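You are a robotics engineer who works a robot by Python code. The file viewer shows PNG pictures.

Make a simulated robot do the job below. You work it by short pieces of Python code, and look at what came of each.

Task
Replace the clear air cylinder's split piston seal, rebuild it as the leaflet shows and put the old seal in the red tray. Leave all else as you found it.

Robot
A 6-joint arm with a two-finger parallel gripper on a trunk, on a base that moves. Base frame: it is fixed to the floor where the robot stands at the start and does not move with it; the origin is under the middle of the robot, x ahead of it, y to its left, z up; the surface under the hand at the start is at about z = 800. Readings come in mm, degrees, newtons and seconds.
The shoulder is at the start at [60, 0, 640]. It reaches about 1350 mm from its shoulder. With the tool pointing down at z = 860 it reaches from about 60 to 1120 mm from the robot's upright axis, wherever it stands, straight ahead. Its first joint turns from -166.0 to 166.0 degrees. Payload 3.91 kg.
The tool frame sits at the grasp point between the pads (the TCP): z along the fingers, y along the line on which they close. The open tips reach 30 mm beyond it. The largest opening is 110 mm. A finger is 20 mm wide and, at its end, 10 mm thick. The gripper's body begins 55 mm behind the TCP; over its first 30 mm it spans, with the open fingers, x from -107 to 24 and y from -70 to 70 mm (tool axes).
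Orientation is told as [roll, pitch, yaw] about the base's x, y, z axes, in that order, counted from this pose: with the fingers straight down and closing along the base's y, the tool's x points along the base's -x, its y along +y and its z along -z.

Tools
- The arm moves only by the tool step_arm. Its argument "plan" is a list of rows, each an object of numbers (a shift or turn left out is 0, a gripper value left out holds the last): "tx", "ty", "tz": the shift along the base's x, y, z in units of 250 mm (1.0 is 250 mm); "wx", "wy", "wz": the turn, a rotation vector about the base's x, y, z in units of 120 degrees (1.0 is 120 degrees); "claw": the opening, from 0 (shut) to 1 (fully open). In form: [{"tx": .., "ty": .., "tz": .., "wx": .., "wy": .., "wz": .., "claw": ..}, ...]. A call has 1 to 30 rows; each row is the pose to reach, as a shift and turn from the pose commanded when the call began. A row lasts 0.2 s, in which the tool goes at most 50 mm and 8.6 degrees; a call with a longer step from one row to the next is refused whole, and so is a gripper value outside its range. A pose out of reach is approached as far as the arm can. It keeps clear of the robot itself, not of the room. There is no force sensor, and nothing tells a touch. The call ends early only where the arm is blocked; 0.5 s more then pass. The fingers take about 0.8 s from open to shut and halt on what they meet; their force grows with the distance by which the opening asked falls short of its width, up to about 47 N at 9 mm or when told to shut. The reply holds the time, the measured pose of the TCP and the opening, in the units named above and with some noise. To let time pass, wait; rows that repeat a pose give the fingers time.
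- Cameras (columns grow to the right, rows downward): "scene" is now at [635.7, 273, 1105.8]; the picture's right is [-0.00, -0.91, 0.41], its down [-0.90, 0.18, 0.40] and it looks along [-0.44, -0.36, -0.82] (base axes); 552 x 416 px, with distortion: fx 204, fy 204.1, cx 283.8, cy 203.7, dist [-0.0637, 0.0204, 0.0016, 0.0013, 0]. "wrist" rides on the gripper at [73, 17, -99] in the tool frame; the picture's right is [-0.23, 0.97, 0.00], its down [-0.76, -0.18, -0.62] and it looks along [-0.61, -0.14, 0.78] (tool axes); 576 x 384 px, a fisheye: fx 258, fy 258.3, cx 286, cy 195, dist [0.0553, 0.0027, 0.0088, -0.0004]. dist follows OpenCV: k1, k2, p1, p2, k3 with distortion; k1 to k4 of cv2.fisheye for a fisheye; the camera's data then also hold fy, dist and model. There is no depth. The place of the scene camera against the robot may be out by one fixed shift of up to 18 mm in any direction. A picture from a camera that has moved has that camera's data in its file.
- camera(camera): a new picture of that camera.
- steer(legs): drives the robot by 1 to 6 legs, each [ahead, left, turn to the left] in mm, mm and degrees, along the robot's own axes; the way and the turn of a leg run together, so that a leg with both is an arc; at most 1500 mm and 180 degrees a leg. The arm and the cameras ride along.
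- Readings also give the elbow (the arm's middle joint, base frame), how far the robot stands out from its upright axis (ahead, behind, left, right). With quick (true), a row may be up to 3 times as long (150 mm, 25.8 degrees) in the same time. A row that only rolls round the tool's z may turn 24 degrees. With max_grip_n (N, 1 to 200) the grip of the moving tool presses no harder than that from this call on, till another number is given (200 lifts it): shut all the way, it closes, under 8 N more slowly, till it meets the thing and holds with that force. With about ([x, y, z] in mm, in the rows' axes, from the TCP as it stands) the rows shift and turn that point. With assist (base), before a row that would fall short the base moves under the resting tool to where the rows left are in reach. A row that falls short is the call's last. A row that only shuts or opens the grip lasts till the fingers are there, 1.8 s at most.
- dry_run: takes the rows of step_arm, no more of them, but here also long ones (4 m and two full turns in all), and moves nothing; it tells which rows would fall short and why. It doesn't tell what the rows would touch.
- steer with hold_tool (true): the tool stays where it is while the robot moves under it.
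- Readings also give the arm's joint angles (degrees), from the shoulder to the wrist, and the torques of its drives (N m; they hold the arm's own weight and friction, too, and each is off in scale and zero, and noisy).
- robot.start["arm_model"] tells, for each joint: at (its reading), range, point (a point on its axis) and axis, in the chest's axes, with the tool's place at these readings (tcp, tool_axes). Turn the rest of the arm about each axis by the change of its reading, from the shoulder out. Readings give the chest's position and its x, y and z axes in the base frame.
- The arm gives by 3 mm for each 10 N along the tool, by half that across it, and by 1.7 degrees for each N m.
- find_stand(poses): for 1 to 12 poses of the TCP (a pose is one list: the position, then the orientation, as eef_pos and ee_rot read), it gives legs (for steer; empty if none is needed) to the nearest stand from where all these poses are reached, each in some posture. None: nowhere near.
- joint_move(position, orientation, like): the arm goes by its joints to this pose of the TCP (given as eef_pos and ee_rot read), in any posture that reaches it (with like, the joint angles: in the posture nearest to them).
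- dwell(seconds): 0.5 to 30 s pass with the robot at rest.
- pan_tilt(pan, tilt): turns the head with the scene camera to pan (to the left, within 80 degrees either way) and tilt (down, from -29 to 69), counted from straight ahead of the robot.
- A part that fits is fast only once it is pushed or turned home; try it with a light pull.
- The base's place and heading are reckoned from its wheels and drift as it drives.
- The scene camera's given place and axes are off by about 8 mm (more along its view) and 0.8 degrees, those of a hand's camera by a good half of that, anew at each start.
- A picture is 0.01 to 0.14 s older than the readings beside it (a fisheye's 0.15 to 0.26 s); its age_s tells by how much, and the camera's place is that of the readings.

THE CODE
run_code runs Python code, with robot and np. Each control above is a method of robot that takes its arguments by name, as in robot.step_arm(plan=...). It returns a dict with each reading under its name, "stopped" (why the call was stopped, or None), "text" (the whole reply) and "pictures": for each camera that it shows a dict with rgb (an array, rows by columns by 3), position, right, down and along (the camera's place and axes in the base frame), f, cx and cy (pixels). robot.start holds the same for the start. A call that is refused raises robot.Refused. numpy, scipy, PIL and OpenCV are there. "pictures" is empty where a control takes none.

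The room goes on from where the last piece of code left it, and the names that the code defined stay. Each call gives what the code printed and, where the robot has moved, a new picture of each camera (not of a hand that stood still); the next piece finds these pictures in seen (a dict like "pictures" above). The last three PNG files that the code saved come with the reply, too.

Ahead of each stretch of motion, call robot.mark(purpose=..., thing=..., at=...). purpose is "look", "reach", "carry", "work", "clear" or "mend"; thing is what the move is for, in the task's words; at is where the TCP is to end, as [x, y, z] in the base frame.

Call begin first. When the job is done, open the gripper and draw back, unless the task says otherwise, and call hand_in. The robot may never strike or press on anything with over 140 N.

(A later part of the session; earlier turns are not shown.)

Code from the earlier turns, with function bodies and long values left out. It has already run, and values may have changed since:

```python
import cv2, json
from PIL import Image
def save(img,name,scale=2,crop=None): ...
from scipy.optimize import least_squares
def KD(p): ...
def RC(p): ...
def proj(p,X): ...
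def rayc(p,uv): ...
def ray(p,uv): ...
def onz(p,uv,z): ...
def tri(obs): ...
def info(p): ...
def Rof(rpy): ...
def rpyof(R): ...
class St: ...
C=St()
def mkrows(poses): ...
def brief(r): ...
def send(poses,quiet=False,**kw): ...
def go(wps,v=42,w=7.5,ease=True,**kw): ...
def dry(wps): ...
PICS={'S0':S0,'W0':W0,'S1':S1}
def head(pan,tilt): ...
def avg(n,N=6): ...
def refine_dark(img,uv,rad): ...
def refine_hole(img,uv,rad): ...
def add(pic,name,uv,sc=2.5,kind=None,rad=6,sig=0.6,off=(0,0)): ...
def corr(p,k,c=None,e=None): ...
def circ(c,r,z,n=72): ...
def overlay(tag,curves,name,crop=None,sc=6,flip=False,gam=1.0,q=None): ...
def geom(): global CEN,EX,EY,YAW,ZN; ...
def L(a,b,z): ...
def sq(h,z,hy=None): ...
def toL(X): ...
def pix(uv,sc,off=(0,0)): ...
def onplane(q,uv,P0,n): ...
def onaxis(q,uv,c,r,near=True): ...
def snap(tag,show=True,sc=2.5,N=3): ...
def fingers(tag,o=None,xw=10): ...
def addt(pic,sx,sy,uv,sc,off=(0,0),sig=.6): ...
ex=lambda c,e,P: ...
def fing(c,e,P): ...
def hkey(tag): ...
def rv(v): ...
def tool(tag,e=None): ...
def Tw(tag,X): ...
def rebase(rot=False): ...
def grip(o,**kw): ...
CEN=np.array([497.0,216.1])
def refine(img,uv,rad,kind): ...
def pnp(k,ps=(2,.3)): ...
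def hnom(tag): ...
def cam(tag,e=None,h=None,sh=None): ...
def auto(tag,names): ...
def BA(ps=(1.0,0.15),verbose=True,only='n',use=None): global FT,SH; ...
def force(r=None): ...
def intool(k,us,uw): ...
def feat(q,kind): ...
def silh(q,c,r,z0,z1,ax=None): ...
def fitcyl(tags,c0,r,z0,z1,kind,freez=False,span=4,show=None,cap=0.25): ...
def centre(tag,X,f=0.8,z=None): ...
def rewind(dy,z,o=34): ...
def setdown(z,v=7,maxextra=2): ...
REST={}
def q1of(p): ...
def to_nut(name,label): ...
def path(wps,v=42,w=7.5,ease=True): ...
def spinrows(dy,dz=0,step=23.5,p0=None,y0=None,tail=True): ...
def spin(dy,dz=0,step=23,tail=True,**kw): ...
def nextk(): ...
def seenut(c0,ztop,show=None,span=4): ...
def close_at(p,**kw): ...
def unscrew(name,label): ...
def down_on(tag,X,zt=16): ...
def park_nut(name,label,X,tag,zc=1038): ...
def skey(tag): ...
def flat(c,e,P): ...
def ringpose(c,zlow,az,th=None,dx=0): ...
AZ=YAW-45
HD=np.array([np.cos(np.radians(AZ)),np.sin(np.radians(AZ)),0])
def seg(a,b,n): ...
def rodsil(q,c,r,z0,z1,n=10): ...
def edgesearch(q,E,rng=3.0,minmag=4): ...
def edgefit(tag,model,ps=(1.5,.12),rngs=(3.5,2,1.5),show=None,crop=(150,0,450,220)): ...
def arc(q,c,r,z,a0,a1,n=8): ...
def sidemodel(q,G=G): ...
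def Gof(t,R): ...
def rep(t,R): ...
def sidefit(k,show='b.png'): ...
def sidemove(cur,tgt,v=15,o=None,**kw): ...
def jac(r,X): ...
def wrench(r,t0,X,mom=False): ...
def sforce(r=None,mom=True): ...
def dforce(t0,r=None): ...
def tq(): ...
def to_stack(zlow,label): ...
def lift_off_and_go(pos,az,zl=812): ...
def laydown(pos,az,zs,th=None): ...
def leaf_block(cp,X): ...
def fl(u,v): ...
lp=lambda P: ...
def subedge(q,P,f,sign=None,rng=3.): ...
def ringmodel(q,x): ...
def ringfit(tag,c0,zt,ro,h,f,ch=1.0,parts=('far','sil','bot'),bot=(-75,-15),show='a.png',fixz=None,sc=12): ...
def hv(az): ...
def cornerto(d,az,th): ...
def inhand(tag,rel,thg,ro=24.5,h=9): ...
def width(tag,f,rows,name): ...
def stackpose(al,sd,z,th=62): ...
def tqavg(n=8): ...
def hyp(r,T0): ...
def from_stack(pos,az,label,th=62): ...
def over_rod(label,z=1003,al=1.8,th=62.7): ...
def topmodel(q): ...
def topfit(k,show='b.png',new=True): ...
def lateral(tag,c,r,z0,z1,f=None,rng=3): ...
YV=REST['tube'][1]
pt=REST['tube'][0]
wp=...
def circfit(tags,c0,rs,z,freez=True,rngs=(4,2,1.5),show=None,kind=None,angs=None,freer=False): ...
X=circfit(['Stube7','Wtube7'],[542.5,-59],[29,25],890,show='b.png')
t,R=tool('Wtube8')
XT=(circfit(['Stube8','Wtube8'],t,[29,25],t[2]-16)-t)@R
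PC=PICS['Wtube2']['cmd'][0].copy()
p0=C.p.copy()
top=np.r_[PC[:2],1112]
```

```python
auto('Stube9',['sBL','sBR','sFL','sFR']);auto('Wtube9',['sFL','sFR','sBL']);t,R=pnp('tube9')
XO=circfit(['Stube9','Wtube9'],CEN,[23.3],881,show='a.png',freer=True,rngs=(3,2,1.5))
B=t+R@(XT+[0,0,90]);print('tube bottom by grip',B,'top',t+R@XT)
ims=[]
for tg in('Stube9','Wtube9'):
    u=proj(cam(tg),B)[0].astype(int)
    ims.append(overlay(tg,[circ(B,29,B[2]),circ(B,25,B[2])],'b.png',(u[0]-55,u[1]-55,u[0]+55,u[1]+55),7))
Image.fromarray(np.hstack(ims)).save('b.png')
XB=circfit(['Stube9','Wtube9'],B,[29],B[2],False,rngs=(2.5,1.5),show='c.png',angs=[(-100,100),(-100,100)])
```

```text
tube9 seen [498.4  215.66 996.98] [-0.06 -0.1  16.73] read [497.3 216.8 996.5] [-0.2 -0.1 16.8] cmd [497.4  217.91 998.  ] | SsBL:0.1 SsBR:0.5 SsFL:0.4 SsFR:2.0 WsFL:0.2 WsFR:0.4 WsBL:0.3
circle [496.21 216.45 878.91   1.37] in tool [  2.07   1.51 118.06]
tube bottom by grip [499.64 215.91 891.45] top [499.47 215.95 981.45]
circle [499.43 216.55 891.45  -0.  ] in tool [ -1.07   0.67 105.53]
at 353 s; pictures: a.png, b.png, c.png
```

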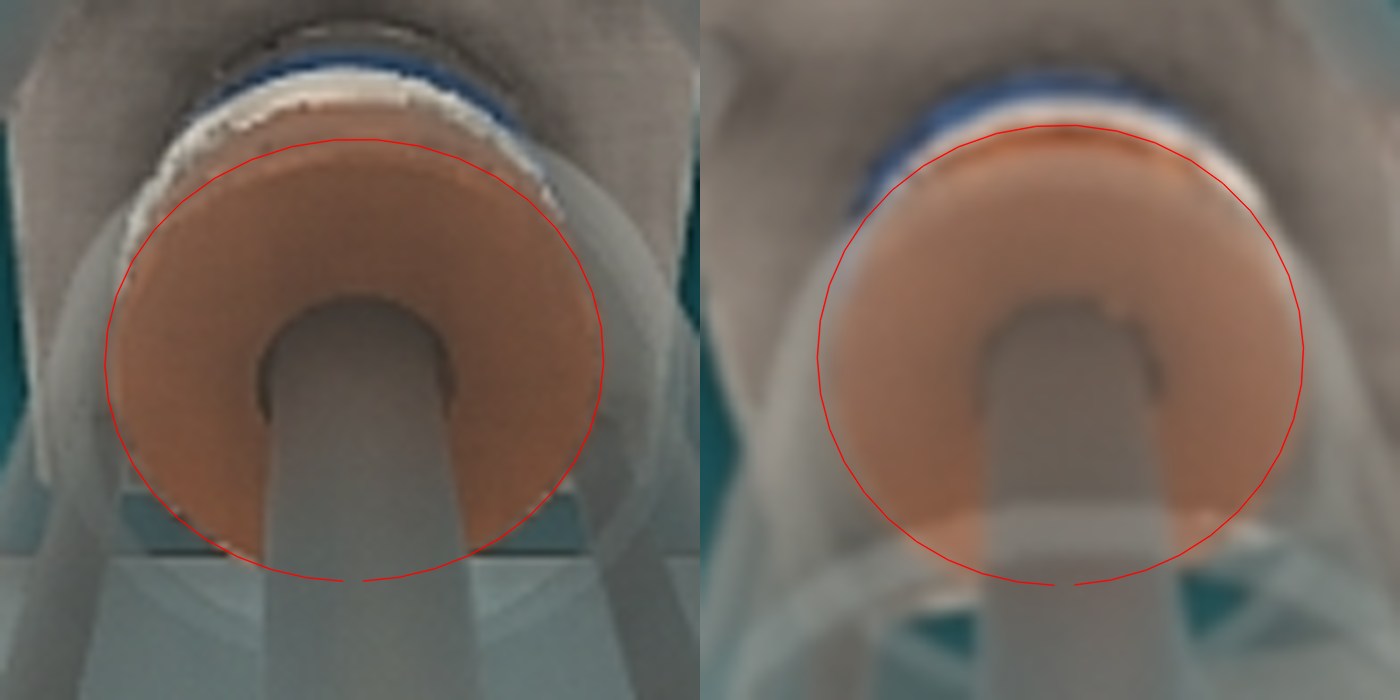

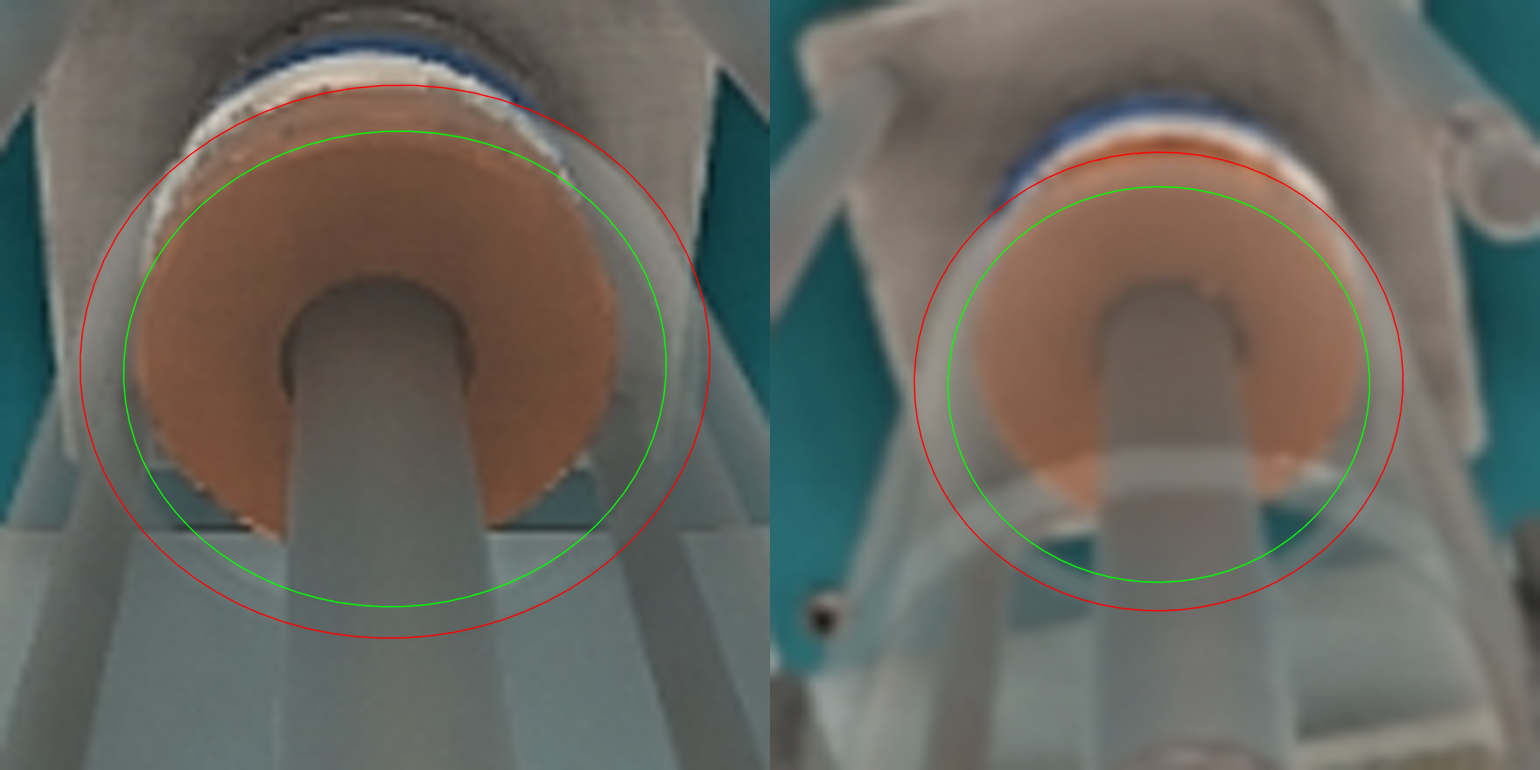

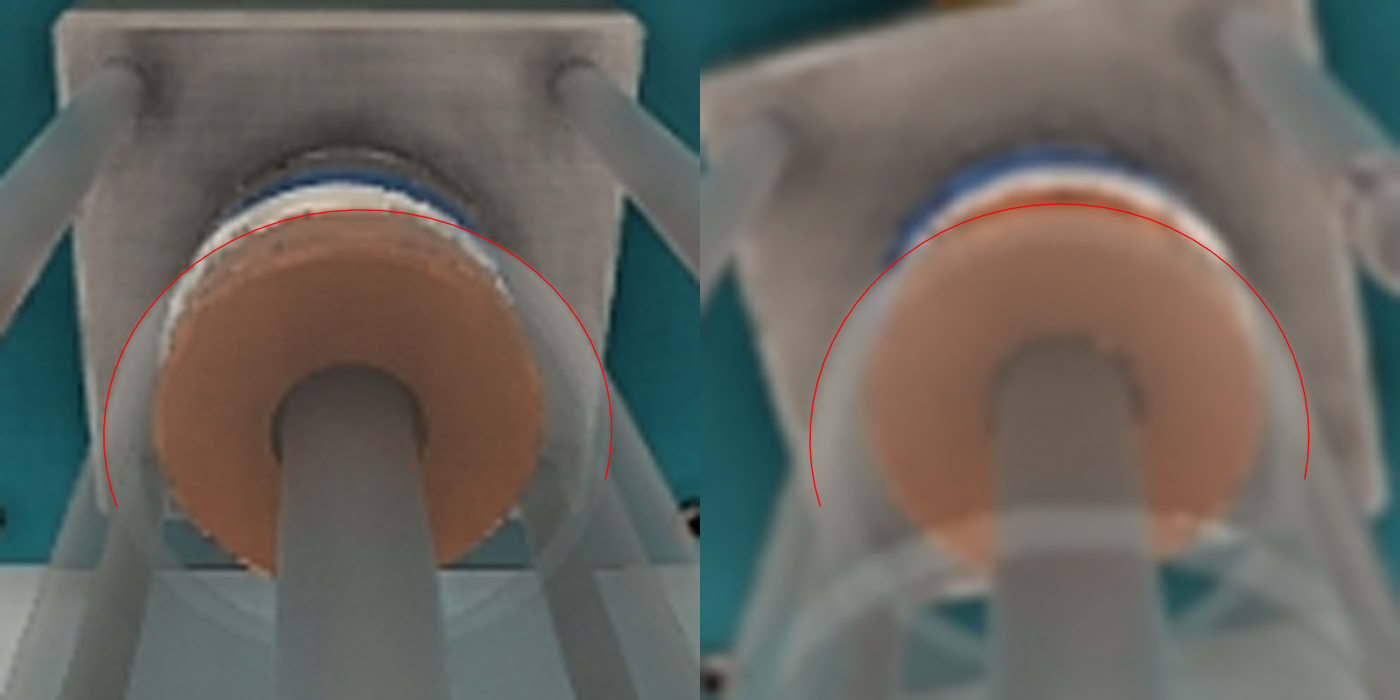

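```python
a1=circfit(['Stube9'],CEN,[23.8],880,False,rngs=(2,1.5),freer=True,angs=[(60,300)])
a2=circfit(['Stube9','Wtube9'],CEN,[9],881,True,rngs=(2,1.5),freer=True,angs=[(-100,100),(-100,100)],show='a.png')
tgt=np.array([497.2,216.5]);d=tgt-np.array([499.5,216.2])
pc=C.p+np.r_[d,0];F0=force()
robot.mark(purpose="work",thing="the clear tube, over the piston",at=[float(pc[0]),float(pc[1]),942.])
go([(pc-[0,0,6],None,None),(pc-[0,0,18],None,None)],v=5);print(force()-F0)
snap('tube10',show=False);auto('Stube10',['sBL','sBR','sFL']);auto('Wtube10',['sFL','sFR','sBL']);t,R=pnp('tube10');print(t+R@(XT+[0,0,90]))
```

```text
circle [496.58 216.5  880.     0.49] in tool [  1.7    1.45 116.97]
circle [497.34 216.76 882.85   0.64] in tool [  0.89   1.48 114.13]
t 354.6 pos [496.3, 218.0, 978.0] rot [-0.2, -0.1, 16.8] open 57.1 stopped None | cmd [495.1  218.21 980.  ] [ 0.    0.   16.63] 
   q [-26.6, -10.5, 0.0, 110.2, -0.2, 80.2, 10.0] tq [-1.08, -18.48, 1.3, -27.57, -0.04, -0.17, 0.19]
[ 0.58 -0.02  0.41]
tube10 seen [495.7  218.03 978.43] [-0.46  0.1  16.75] read [496.3 218.  978. ] [-0.2 -0.1 16.8] cmd [495.1  218.21 980.  ] | SsBL:0.4 SsBR:0.2 SsFL:0.1 WsFL:0.3 WsFR:0.3 WsBL:3.0
[496.81 217.46 872.91]
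at 355 s; pictures: scene, wrist, a.png
```

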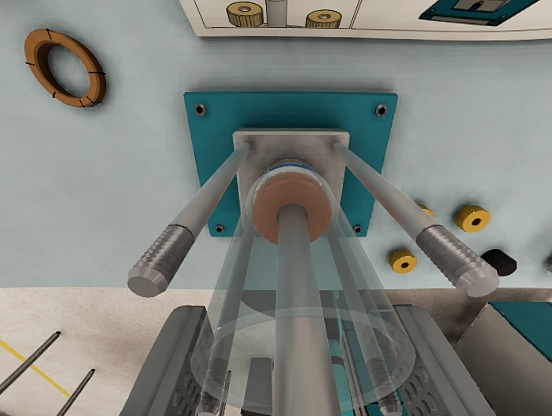

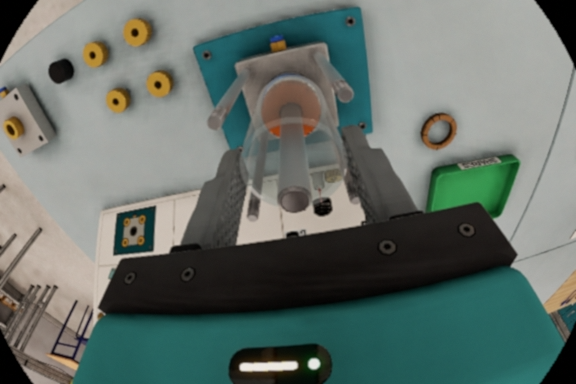

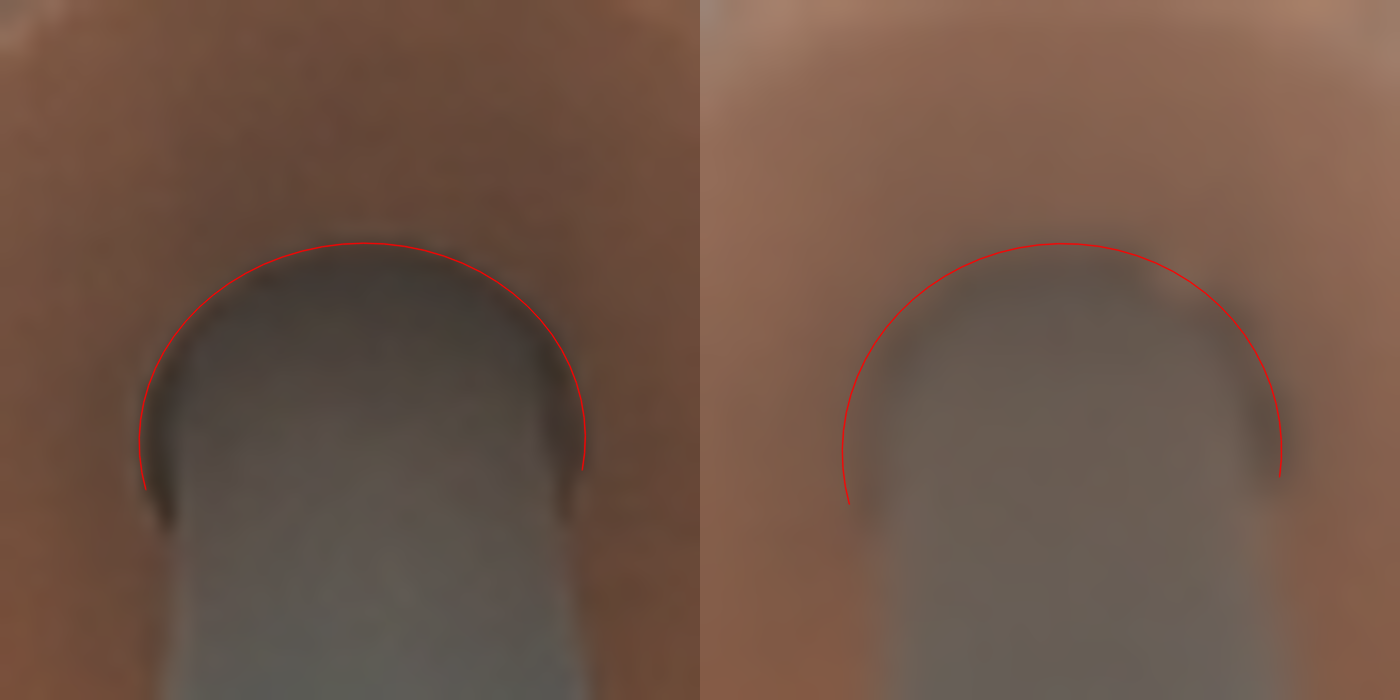

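```python
pc=C.p+[0.3,-0.7,0]
go([(pc-[0,0,4],None,None),(pc-[0,0,12],None,None)],v=4,ease=False,quiet=True);F=force()-F0;print(C.last['eef_pos'],F)
if F[2]<6:
    go([(C.p-[0,0,12],None,None)],v=4,ease=False,quiet=True);F=force()-F0;print(C.last['eef_pos'],F)
if F[2]<6:
    go([(C.p-[0,0,13.5],None,None)],v=4);F=force()-F0;print(F)
snap('tube11');auto('Stube11',['sBL','sBR']);auto('Wtube11',['sFL','sFR']);t,R=pnp('tube11');print(t+R@(XT+[0,0,90]))
circfit(['Stube11','Wtube11'],t,[29,25],t[2]-15.5)
```

```text
[495.2, 215.4, 966.7] [-0.29  0.69  0.96]
[494.5, 216.5, 954.5] [-0.54  0.25  1.2 ]
t 358.1 pos [494.7, 215.6, 940.3] rot [-0.2, -0.3, 16.7] open 57.1 stopped None | cmd [495.4  217.51 942.5 ] [ 0.    0.   16.63] 
   q [-26.6, -10.3, 0.0, 113.9, -0.4, 75.9, 10.0] tq [0.4, -16.4, 0.64, -27.29, 0.16, 0.38, -0.1]
[ 3.29  0.29 -0.44]
tube11 seen [495.02 215.95 941.36] [-0.21 -0.24 16.63] read [494.7 215.6 940.3] [-0.2 -0.3 16.7] cmd [495.4  217.51 942.5 ] | SsBL:0.1 SsBR:0.1 WsFL:0.1 WsFR:0.1
[496.59 216.   835.84]
circle [496.37 216.32 925.96  -0.11] in tool [-1.34  0.03 15.41]
at 358 s; pictures: scene, wrist, S.png, W.png
```

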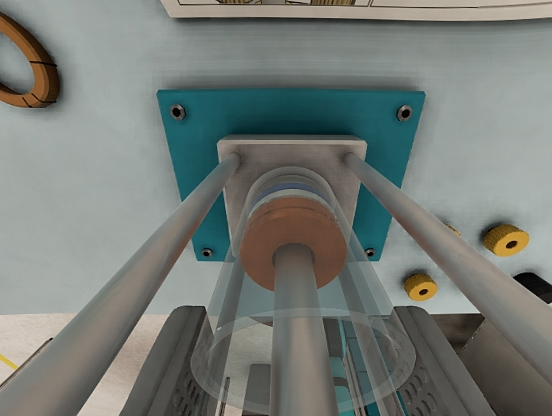

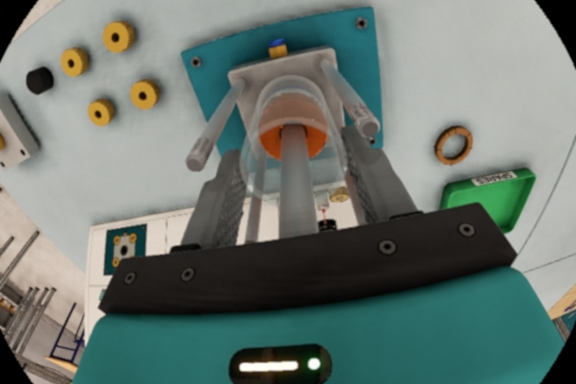

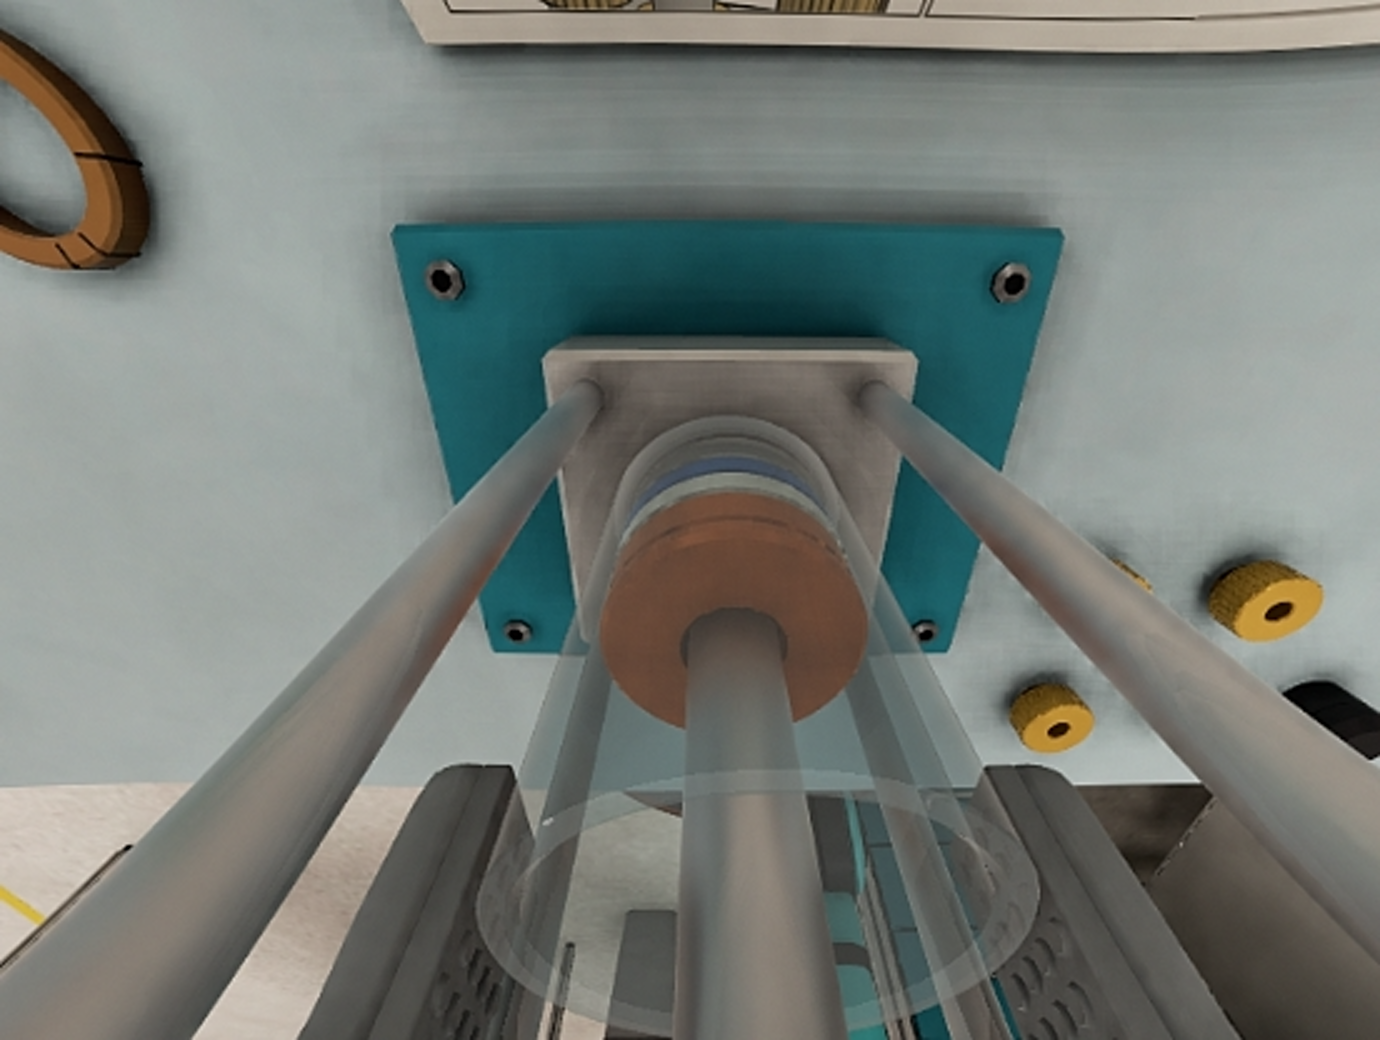

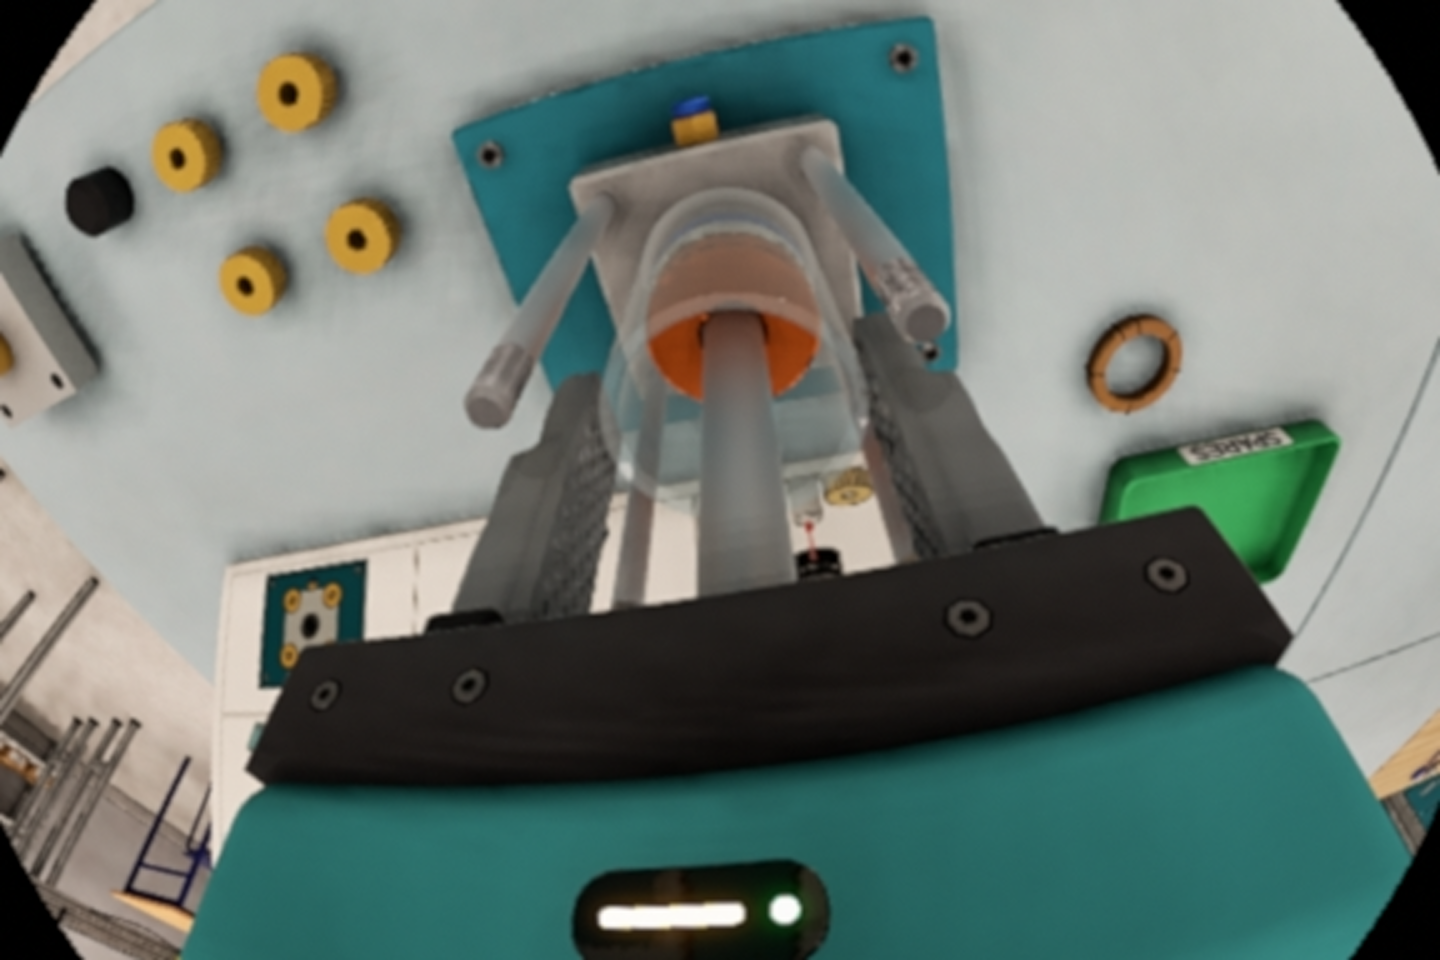

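```python
go([(C.p+[0.7,0.2,-2.0],None,None)],v=3);print(force()-F0)
robot.mark(purpose="clear",thing="the clear tube",at=[float(C.p[0]),float(C.p[1]),1030.])
grip(68,quiet=True)
snap('tube12',show=False);auto('Stube12',['sBL','sBR']);auto('Wtube12',['sFL','sFR']);t,R=pnp('tube12');XTT=circfit(['Stube12','Wtube12'],t,[29,25],t[2]-15.5)
assert XTT[2]<926.2
pk=REST['cap'][0]
robot.mark(purpose="reach",thing="the top end cap",at=[float(v) for v in pk])
p0=C.p.copy()
go([(p0+[0,0,60],None,None),(p0+[0,0,90],None,76),(np.r_[0.8*p0[:2]+0.2*pk[:2],1040],None,90),(np.r_[0.15*p0[:2]+0.85*pk[:2],975],None,100),(pk+[0,0,48],None,None)],v=36)
snap('cap7')
```

```text
t 358.8 pos [495.2, 215.7, 940.0] rot [-0.2, -0.2, 16.6] open 57.1 stopped None | cmd [496.1  217.71 940.5 ] [ 0.    0.   16.63] 
   q [-26.6, -10.1, 0.0, 113.8, -0.4, 76.2, 10.0] tq [0.09, -14.96, 0.89, -24.2, -0.06, -0.14, 0.19]
[0.67 0.12 6.53]
tube12 seen [495.36 216.02 938.39] [ 0.09  0.   16.66] read [495.6 216.8 938.5] [ 0.1  0.  16.7] cmd [496.1  217.71 940.5 ] | SsBL:0.1 SsBR:0.2 WsFL:0.2 WsFR:0.1
circle [497.59 216.49 923.3    0.  ] in tool [-2.28 -0.21 15.1 ]
t 363.9 pos [528.2, -168.6, 880.3] rot [0.1, -0.1, 16.6] open 99.9 stopped None | cmd [ 527.51 -166.12  881.7 ] [ 0.    0.   16.63] 
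   q [19.9, -7.8, 0.0, 118.1, 0.2, 69.6, -36.6] tq [-0.12, -19.26, 0.17, -27.6, 0.06, -0.24, 0.24]
at 364 s; pictures: scene, wrist, S.png, W.png
```

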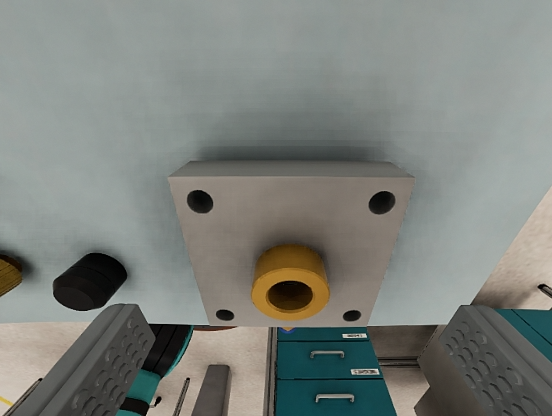

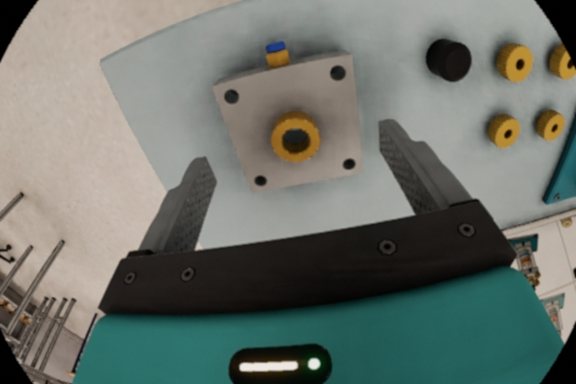

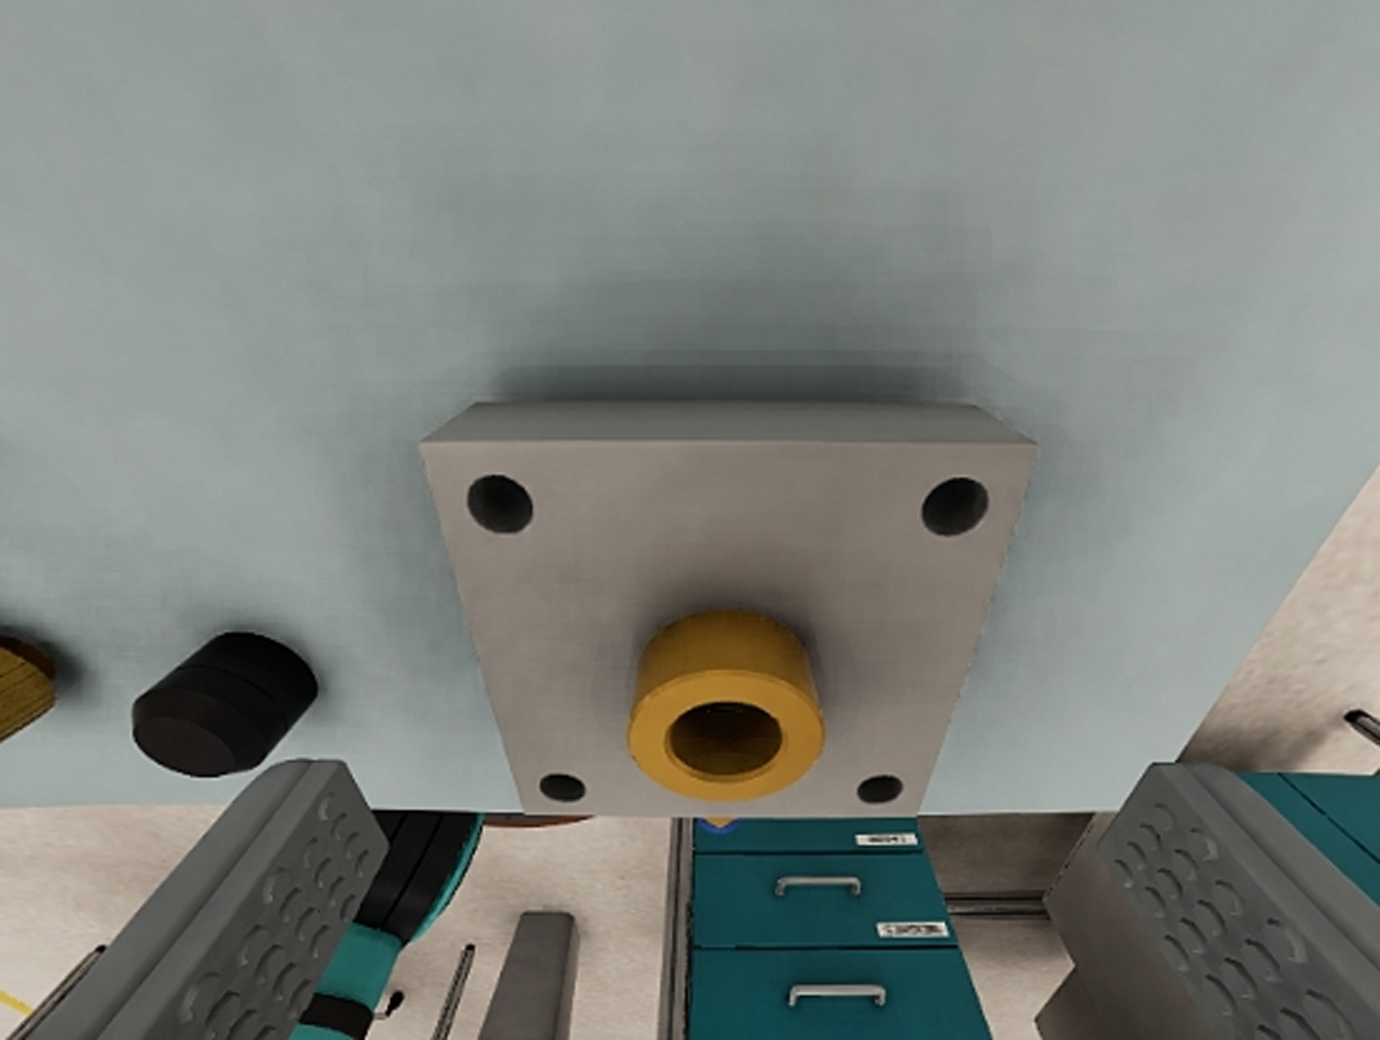

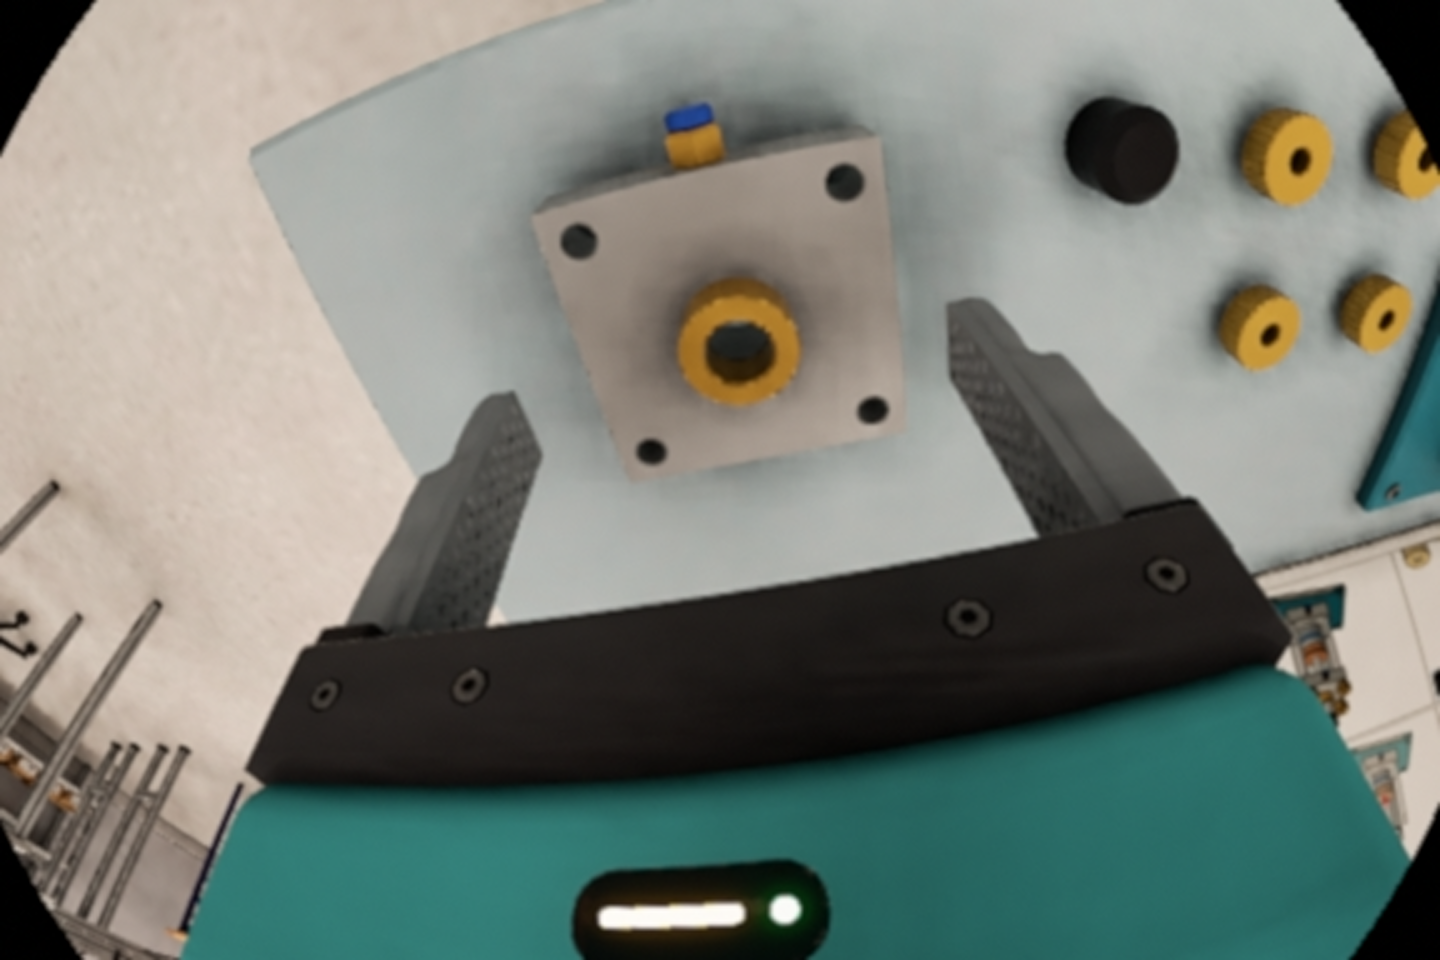

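```python
def capfit(k,x0,show='a.png'):
    """pose of the end cap's top face in the tool frame: x = (centre, rotation vector in degrees)"""
    tags=['S'+k,'W'+k];Q=[cam(t) for t in tags];t,R=tool(tags[1]);x=np.r_[x0,4.8].astype(float);xi=x.copy()
    def model(x):
        Rc=rv(x[3:6]);E=[circ((a,b),x[6],0,20)[:-1] for a in(-33,33) for b in(-33,33)]
        return [t+(x[:3]+e@Rc.T)@R.T for e in E]
    for rng in(4,2,1.5):
        M=[edgesearch(q,model(x),rng,12) for q in Q]
        def res(x):
            E=model(x);out=[]
            for q,m in zip(Q,M):
                if not m: continue
                X=np.array([E[a[0]][a[1]] for a in m]);out.append(((proj(q,X)-np.array([a[2] for a in m]))*np.array([a[3] for a in m])).sum(1)*np.array([a[4] for a in m])/.4)
            return np.r_[np.concatenate(out),(x-xi)/[5,5,5,2,2,2,.5]]
        x=least_squares(res,x,loss='cauchy').x
    print(k,'cap in tool',x,'rms',np.sqrt(np.mean(res(x)**2))*.4)
    if show:
        ims=[overlay(tg,model(x),show,None,2) for tg in tags];Image.fromarray(np.vstack([ims[0],ims[1][:,:1104]])).save(show)
    return x
xc=capfit('cap7',[1.5,3.5,57,0,0,0])
for k in('cap2','cap3','cap5'): capfit(k,[0,0,12.2,0,0,0],None);print(tool('W'+k)[0],rpyof(tool('W'+k)[1]),PICS['W'+k]['cmd'][0],rpyof(PICS['W'+k]['cmd'][1]))
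```

```text
cap7 cap in tool [ 0.63  2.38 55.33  0.07  0.06 -0.05  4.66] rms 0.2926185894685389
cap2 cap in tool [-0.41  0.02 11.91 -0.05 -0.73 -0.    4.62] rms 0.4948724206216329
[497.04 216.45 956.83] [-0.14 -0.1  16.56] [499.11 216.52 956.5 ] [ 0.    0.   16.63]
cap3 cap in tool [-0.21 -0.02 10.76 -0.1   1.09  0.03  4.77] rms 0.49315135522317033
[497.17 216.02 971.22] [-0.16 -0.03 16.57] [499.11 216.52 970.5 ] [ 0.    0.   16.63]
cap5 cap in tool [-0.51 -0.02 11.04 -0.17  0.61  0.07  4.59] rms 0.3948765875833198
[ 527.8 -166.   857.4] [-0.1 -0.1 16.5] [ 527.51 -166.12  855.  ] [ 0.    0.   16.63]
at 364 s; pictures: a.png
```

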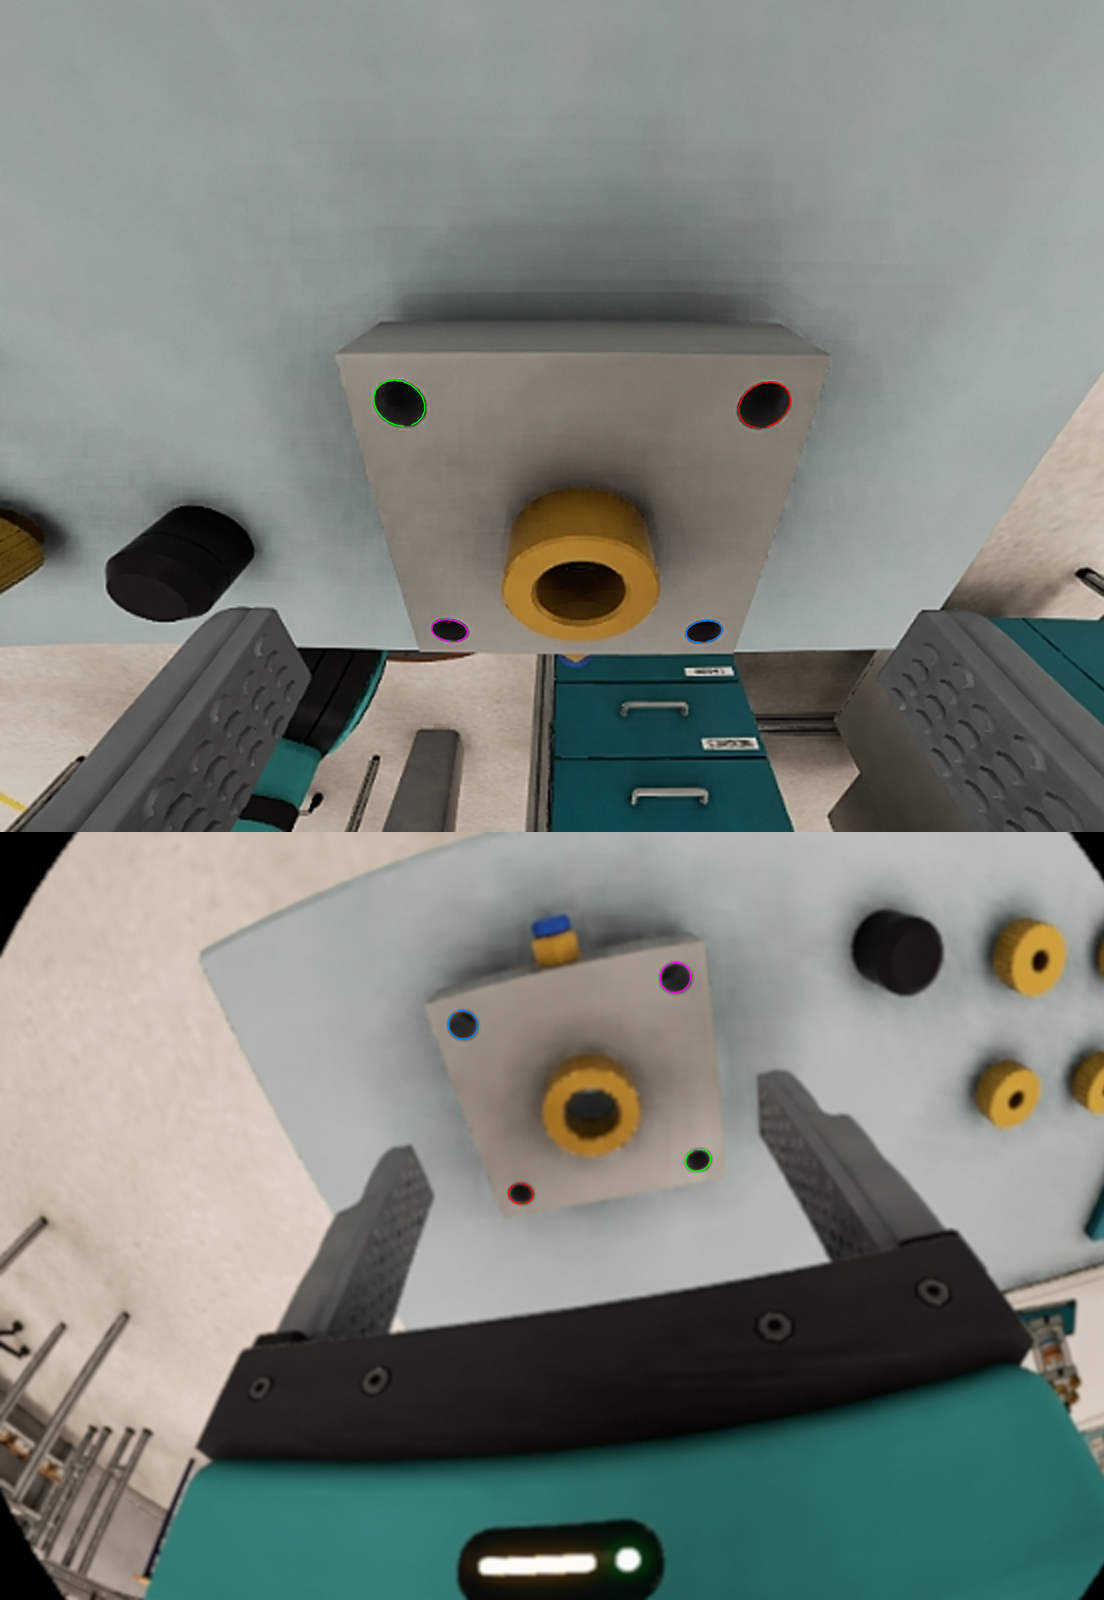

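```python
t,R=tool('Wcap7');down_on('Wcap7',t+R@xc[:3],zt=11.8)
close_at(C.p.copy())
assert 84<C.last['opening']<88
PK=np.array([498.3,217.2,957.])
robot.mark(purpose="carry",thing="the top end cap",at=[float(v) for v in PK])
p0=C.p.copy();top=np.r_[PK[:2],1034]
go([(p0+[0,0,55],None,None),(np.r_[0.8*p0[:2]+0.2*top[:2],990],None,None),(np.r_[0.3*p0[:2]+0.7*top[:2],1048],None,None),(np.r_[0.06*p0[:2]+0.94*top[:2],1044],None,None),(top,None,None)],v=34)
snap('cap8');xc=capfit('cap8',[0,0,11.8,0,0,0],None)
for k in ('Stube12','Wtube12','Stube11','Wtube9','Stube9'):
    print(k,lateral(k,CEN,7.9,905,940) if k!='Wtube9' else lateral(k,CEN,7.9,960,985),toL(cam(k)['position']))
print(circfit(['Wtube9'],CEN,[7],990.7,False,freer=True))
```

```text
t 366.4 pos [527.3, -165.0, 838.0] rot [0.2, -0.1, 16.6] open 85.5 stopped None | cmd [ 526.29 -163.9   838.18] [ 0.    0.   16.63] 
   q [19.6, -6.6, 0.0, 121.6, 0.2, 64.9, -36.3] tq [-1.26, -21.65, 0.7, -26.69, 0.12, -0.64, 0.13]
t 370.9 pos [498.4, 217.4, 1032.6] rot [0.1, 0.0, 16.6] open 85.5 stopped None | cmd [ 498.3  217.2 1034. ] [ 0.    0.   16.63] 
   q [-26.4, -10.5, 0.0, 104.5, 0.1, 85.8, 9.7] tq [0.38, -19.27, 0.34, -30.29, -0.17, -0.27, 0.0]
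cap8 cap in tool [ 0.14  0.04 12.48  0.13  0.48  0.    4.59] rms 0.31938707772692904
Stube12 [-0.38  7.95] [ 63.99   5.25 947.75]
Wtube12 [0.63 8.16] [ -73.18   12.2  1039.1 ]
Stube11 [-0.46  7.99] [ 63.6    5.31 950.94]
Wtube9 [0.12 7.13] [ -70.56   11.14 1097.53]
Stube9 [-0.08  7.6 ] [  66.78    4.13 1006.43]
circle [497.64 216.74 990.7   -0.61] in tool [0.43 1.27 6.28]
[497.64 216.74 990.7 ]
at 371 s; pictures: scene, wrist, S.png, W.png
```

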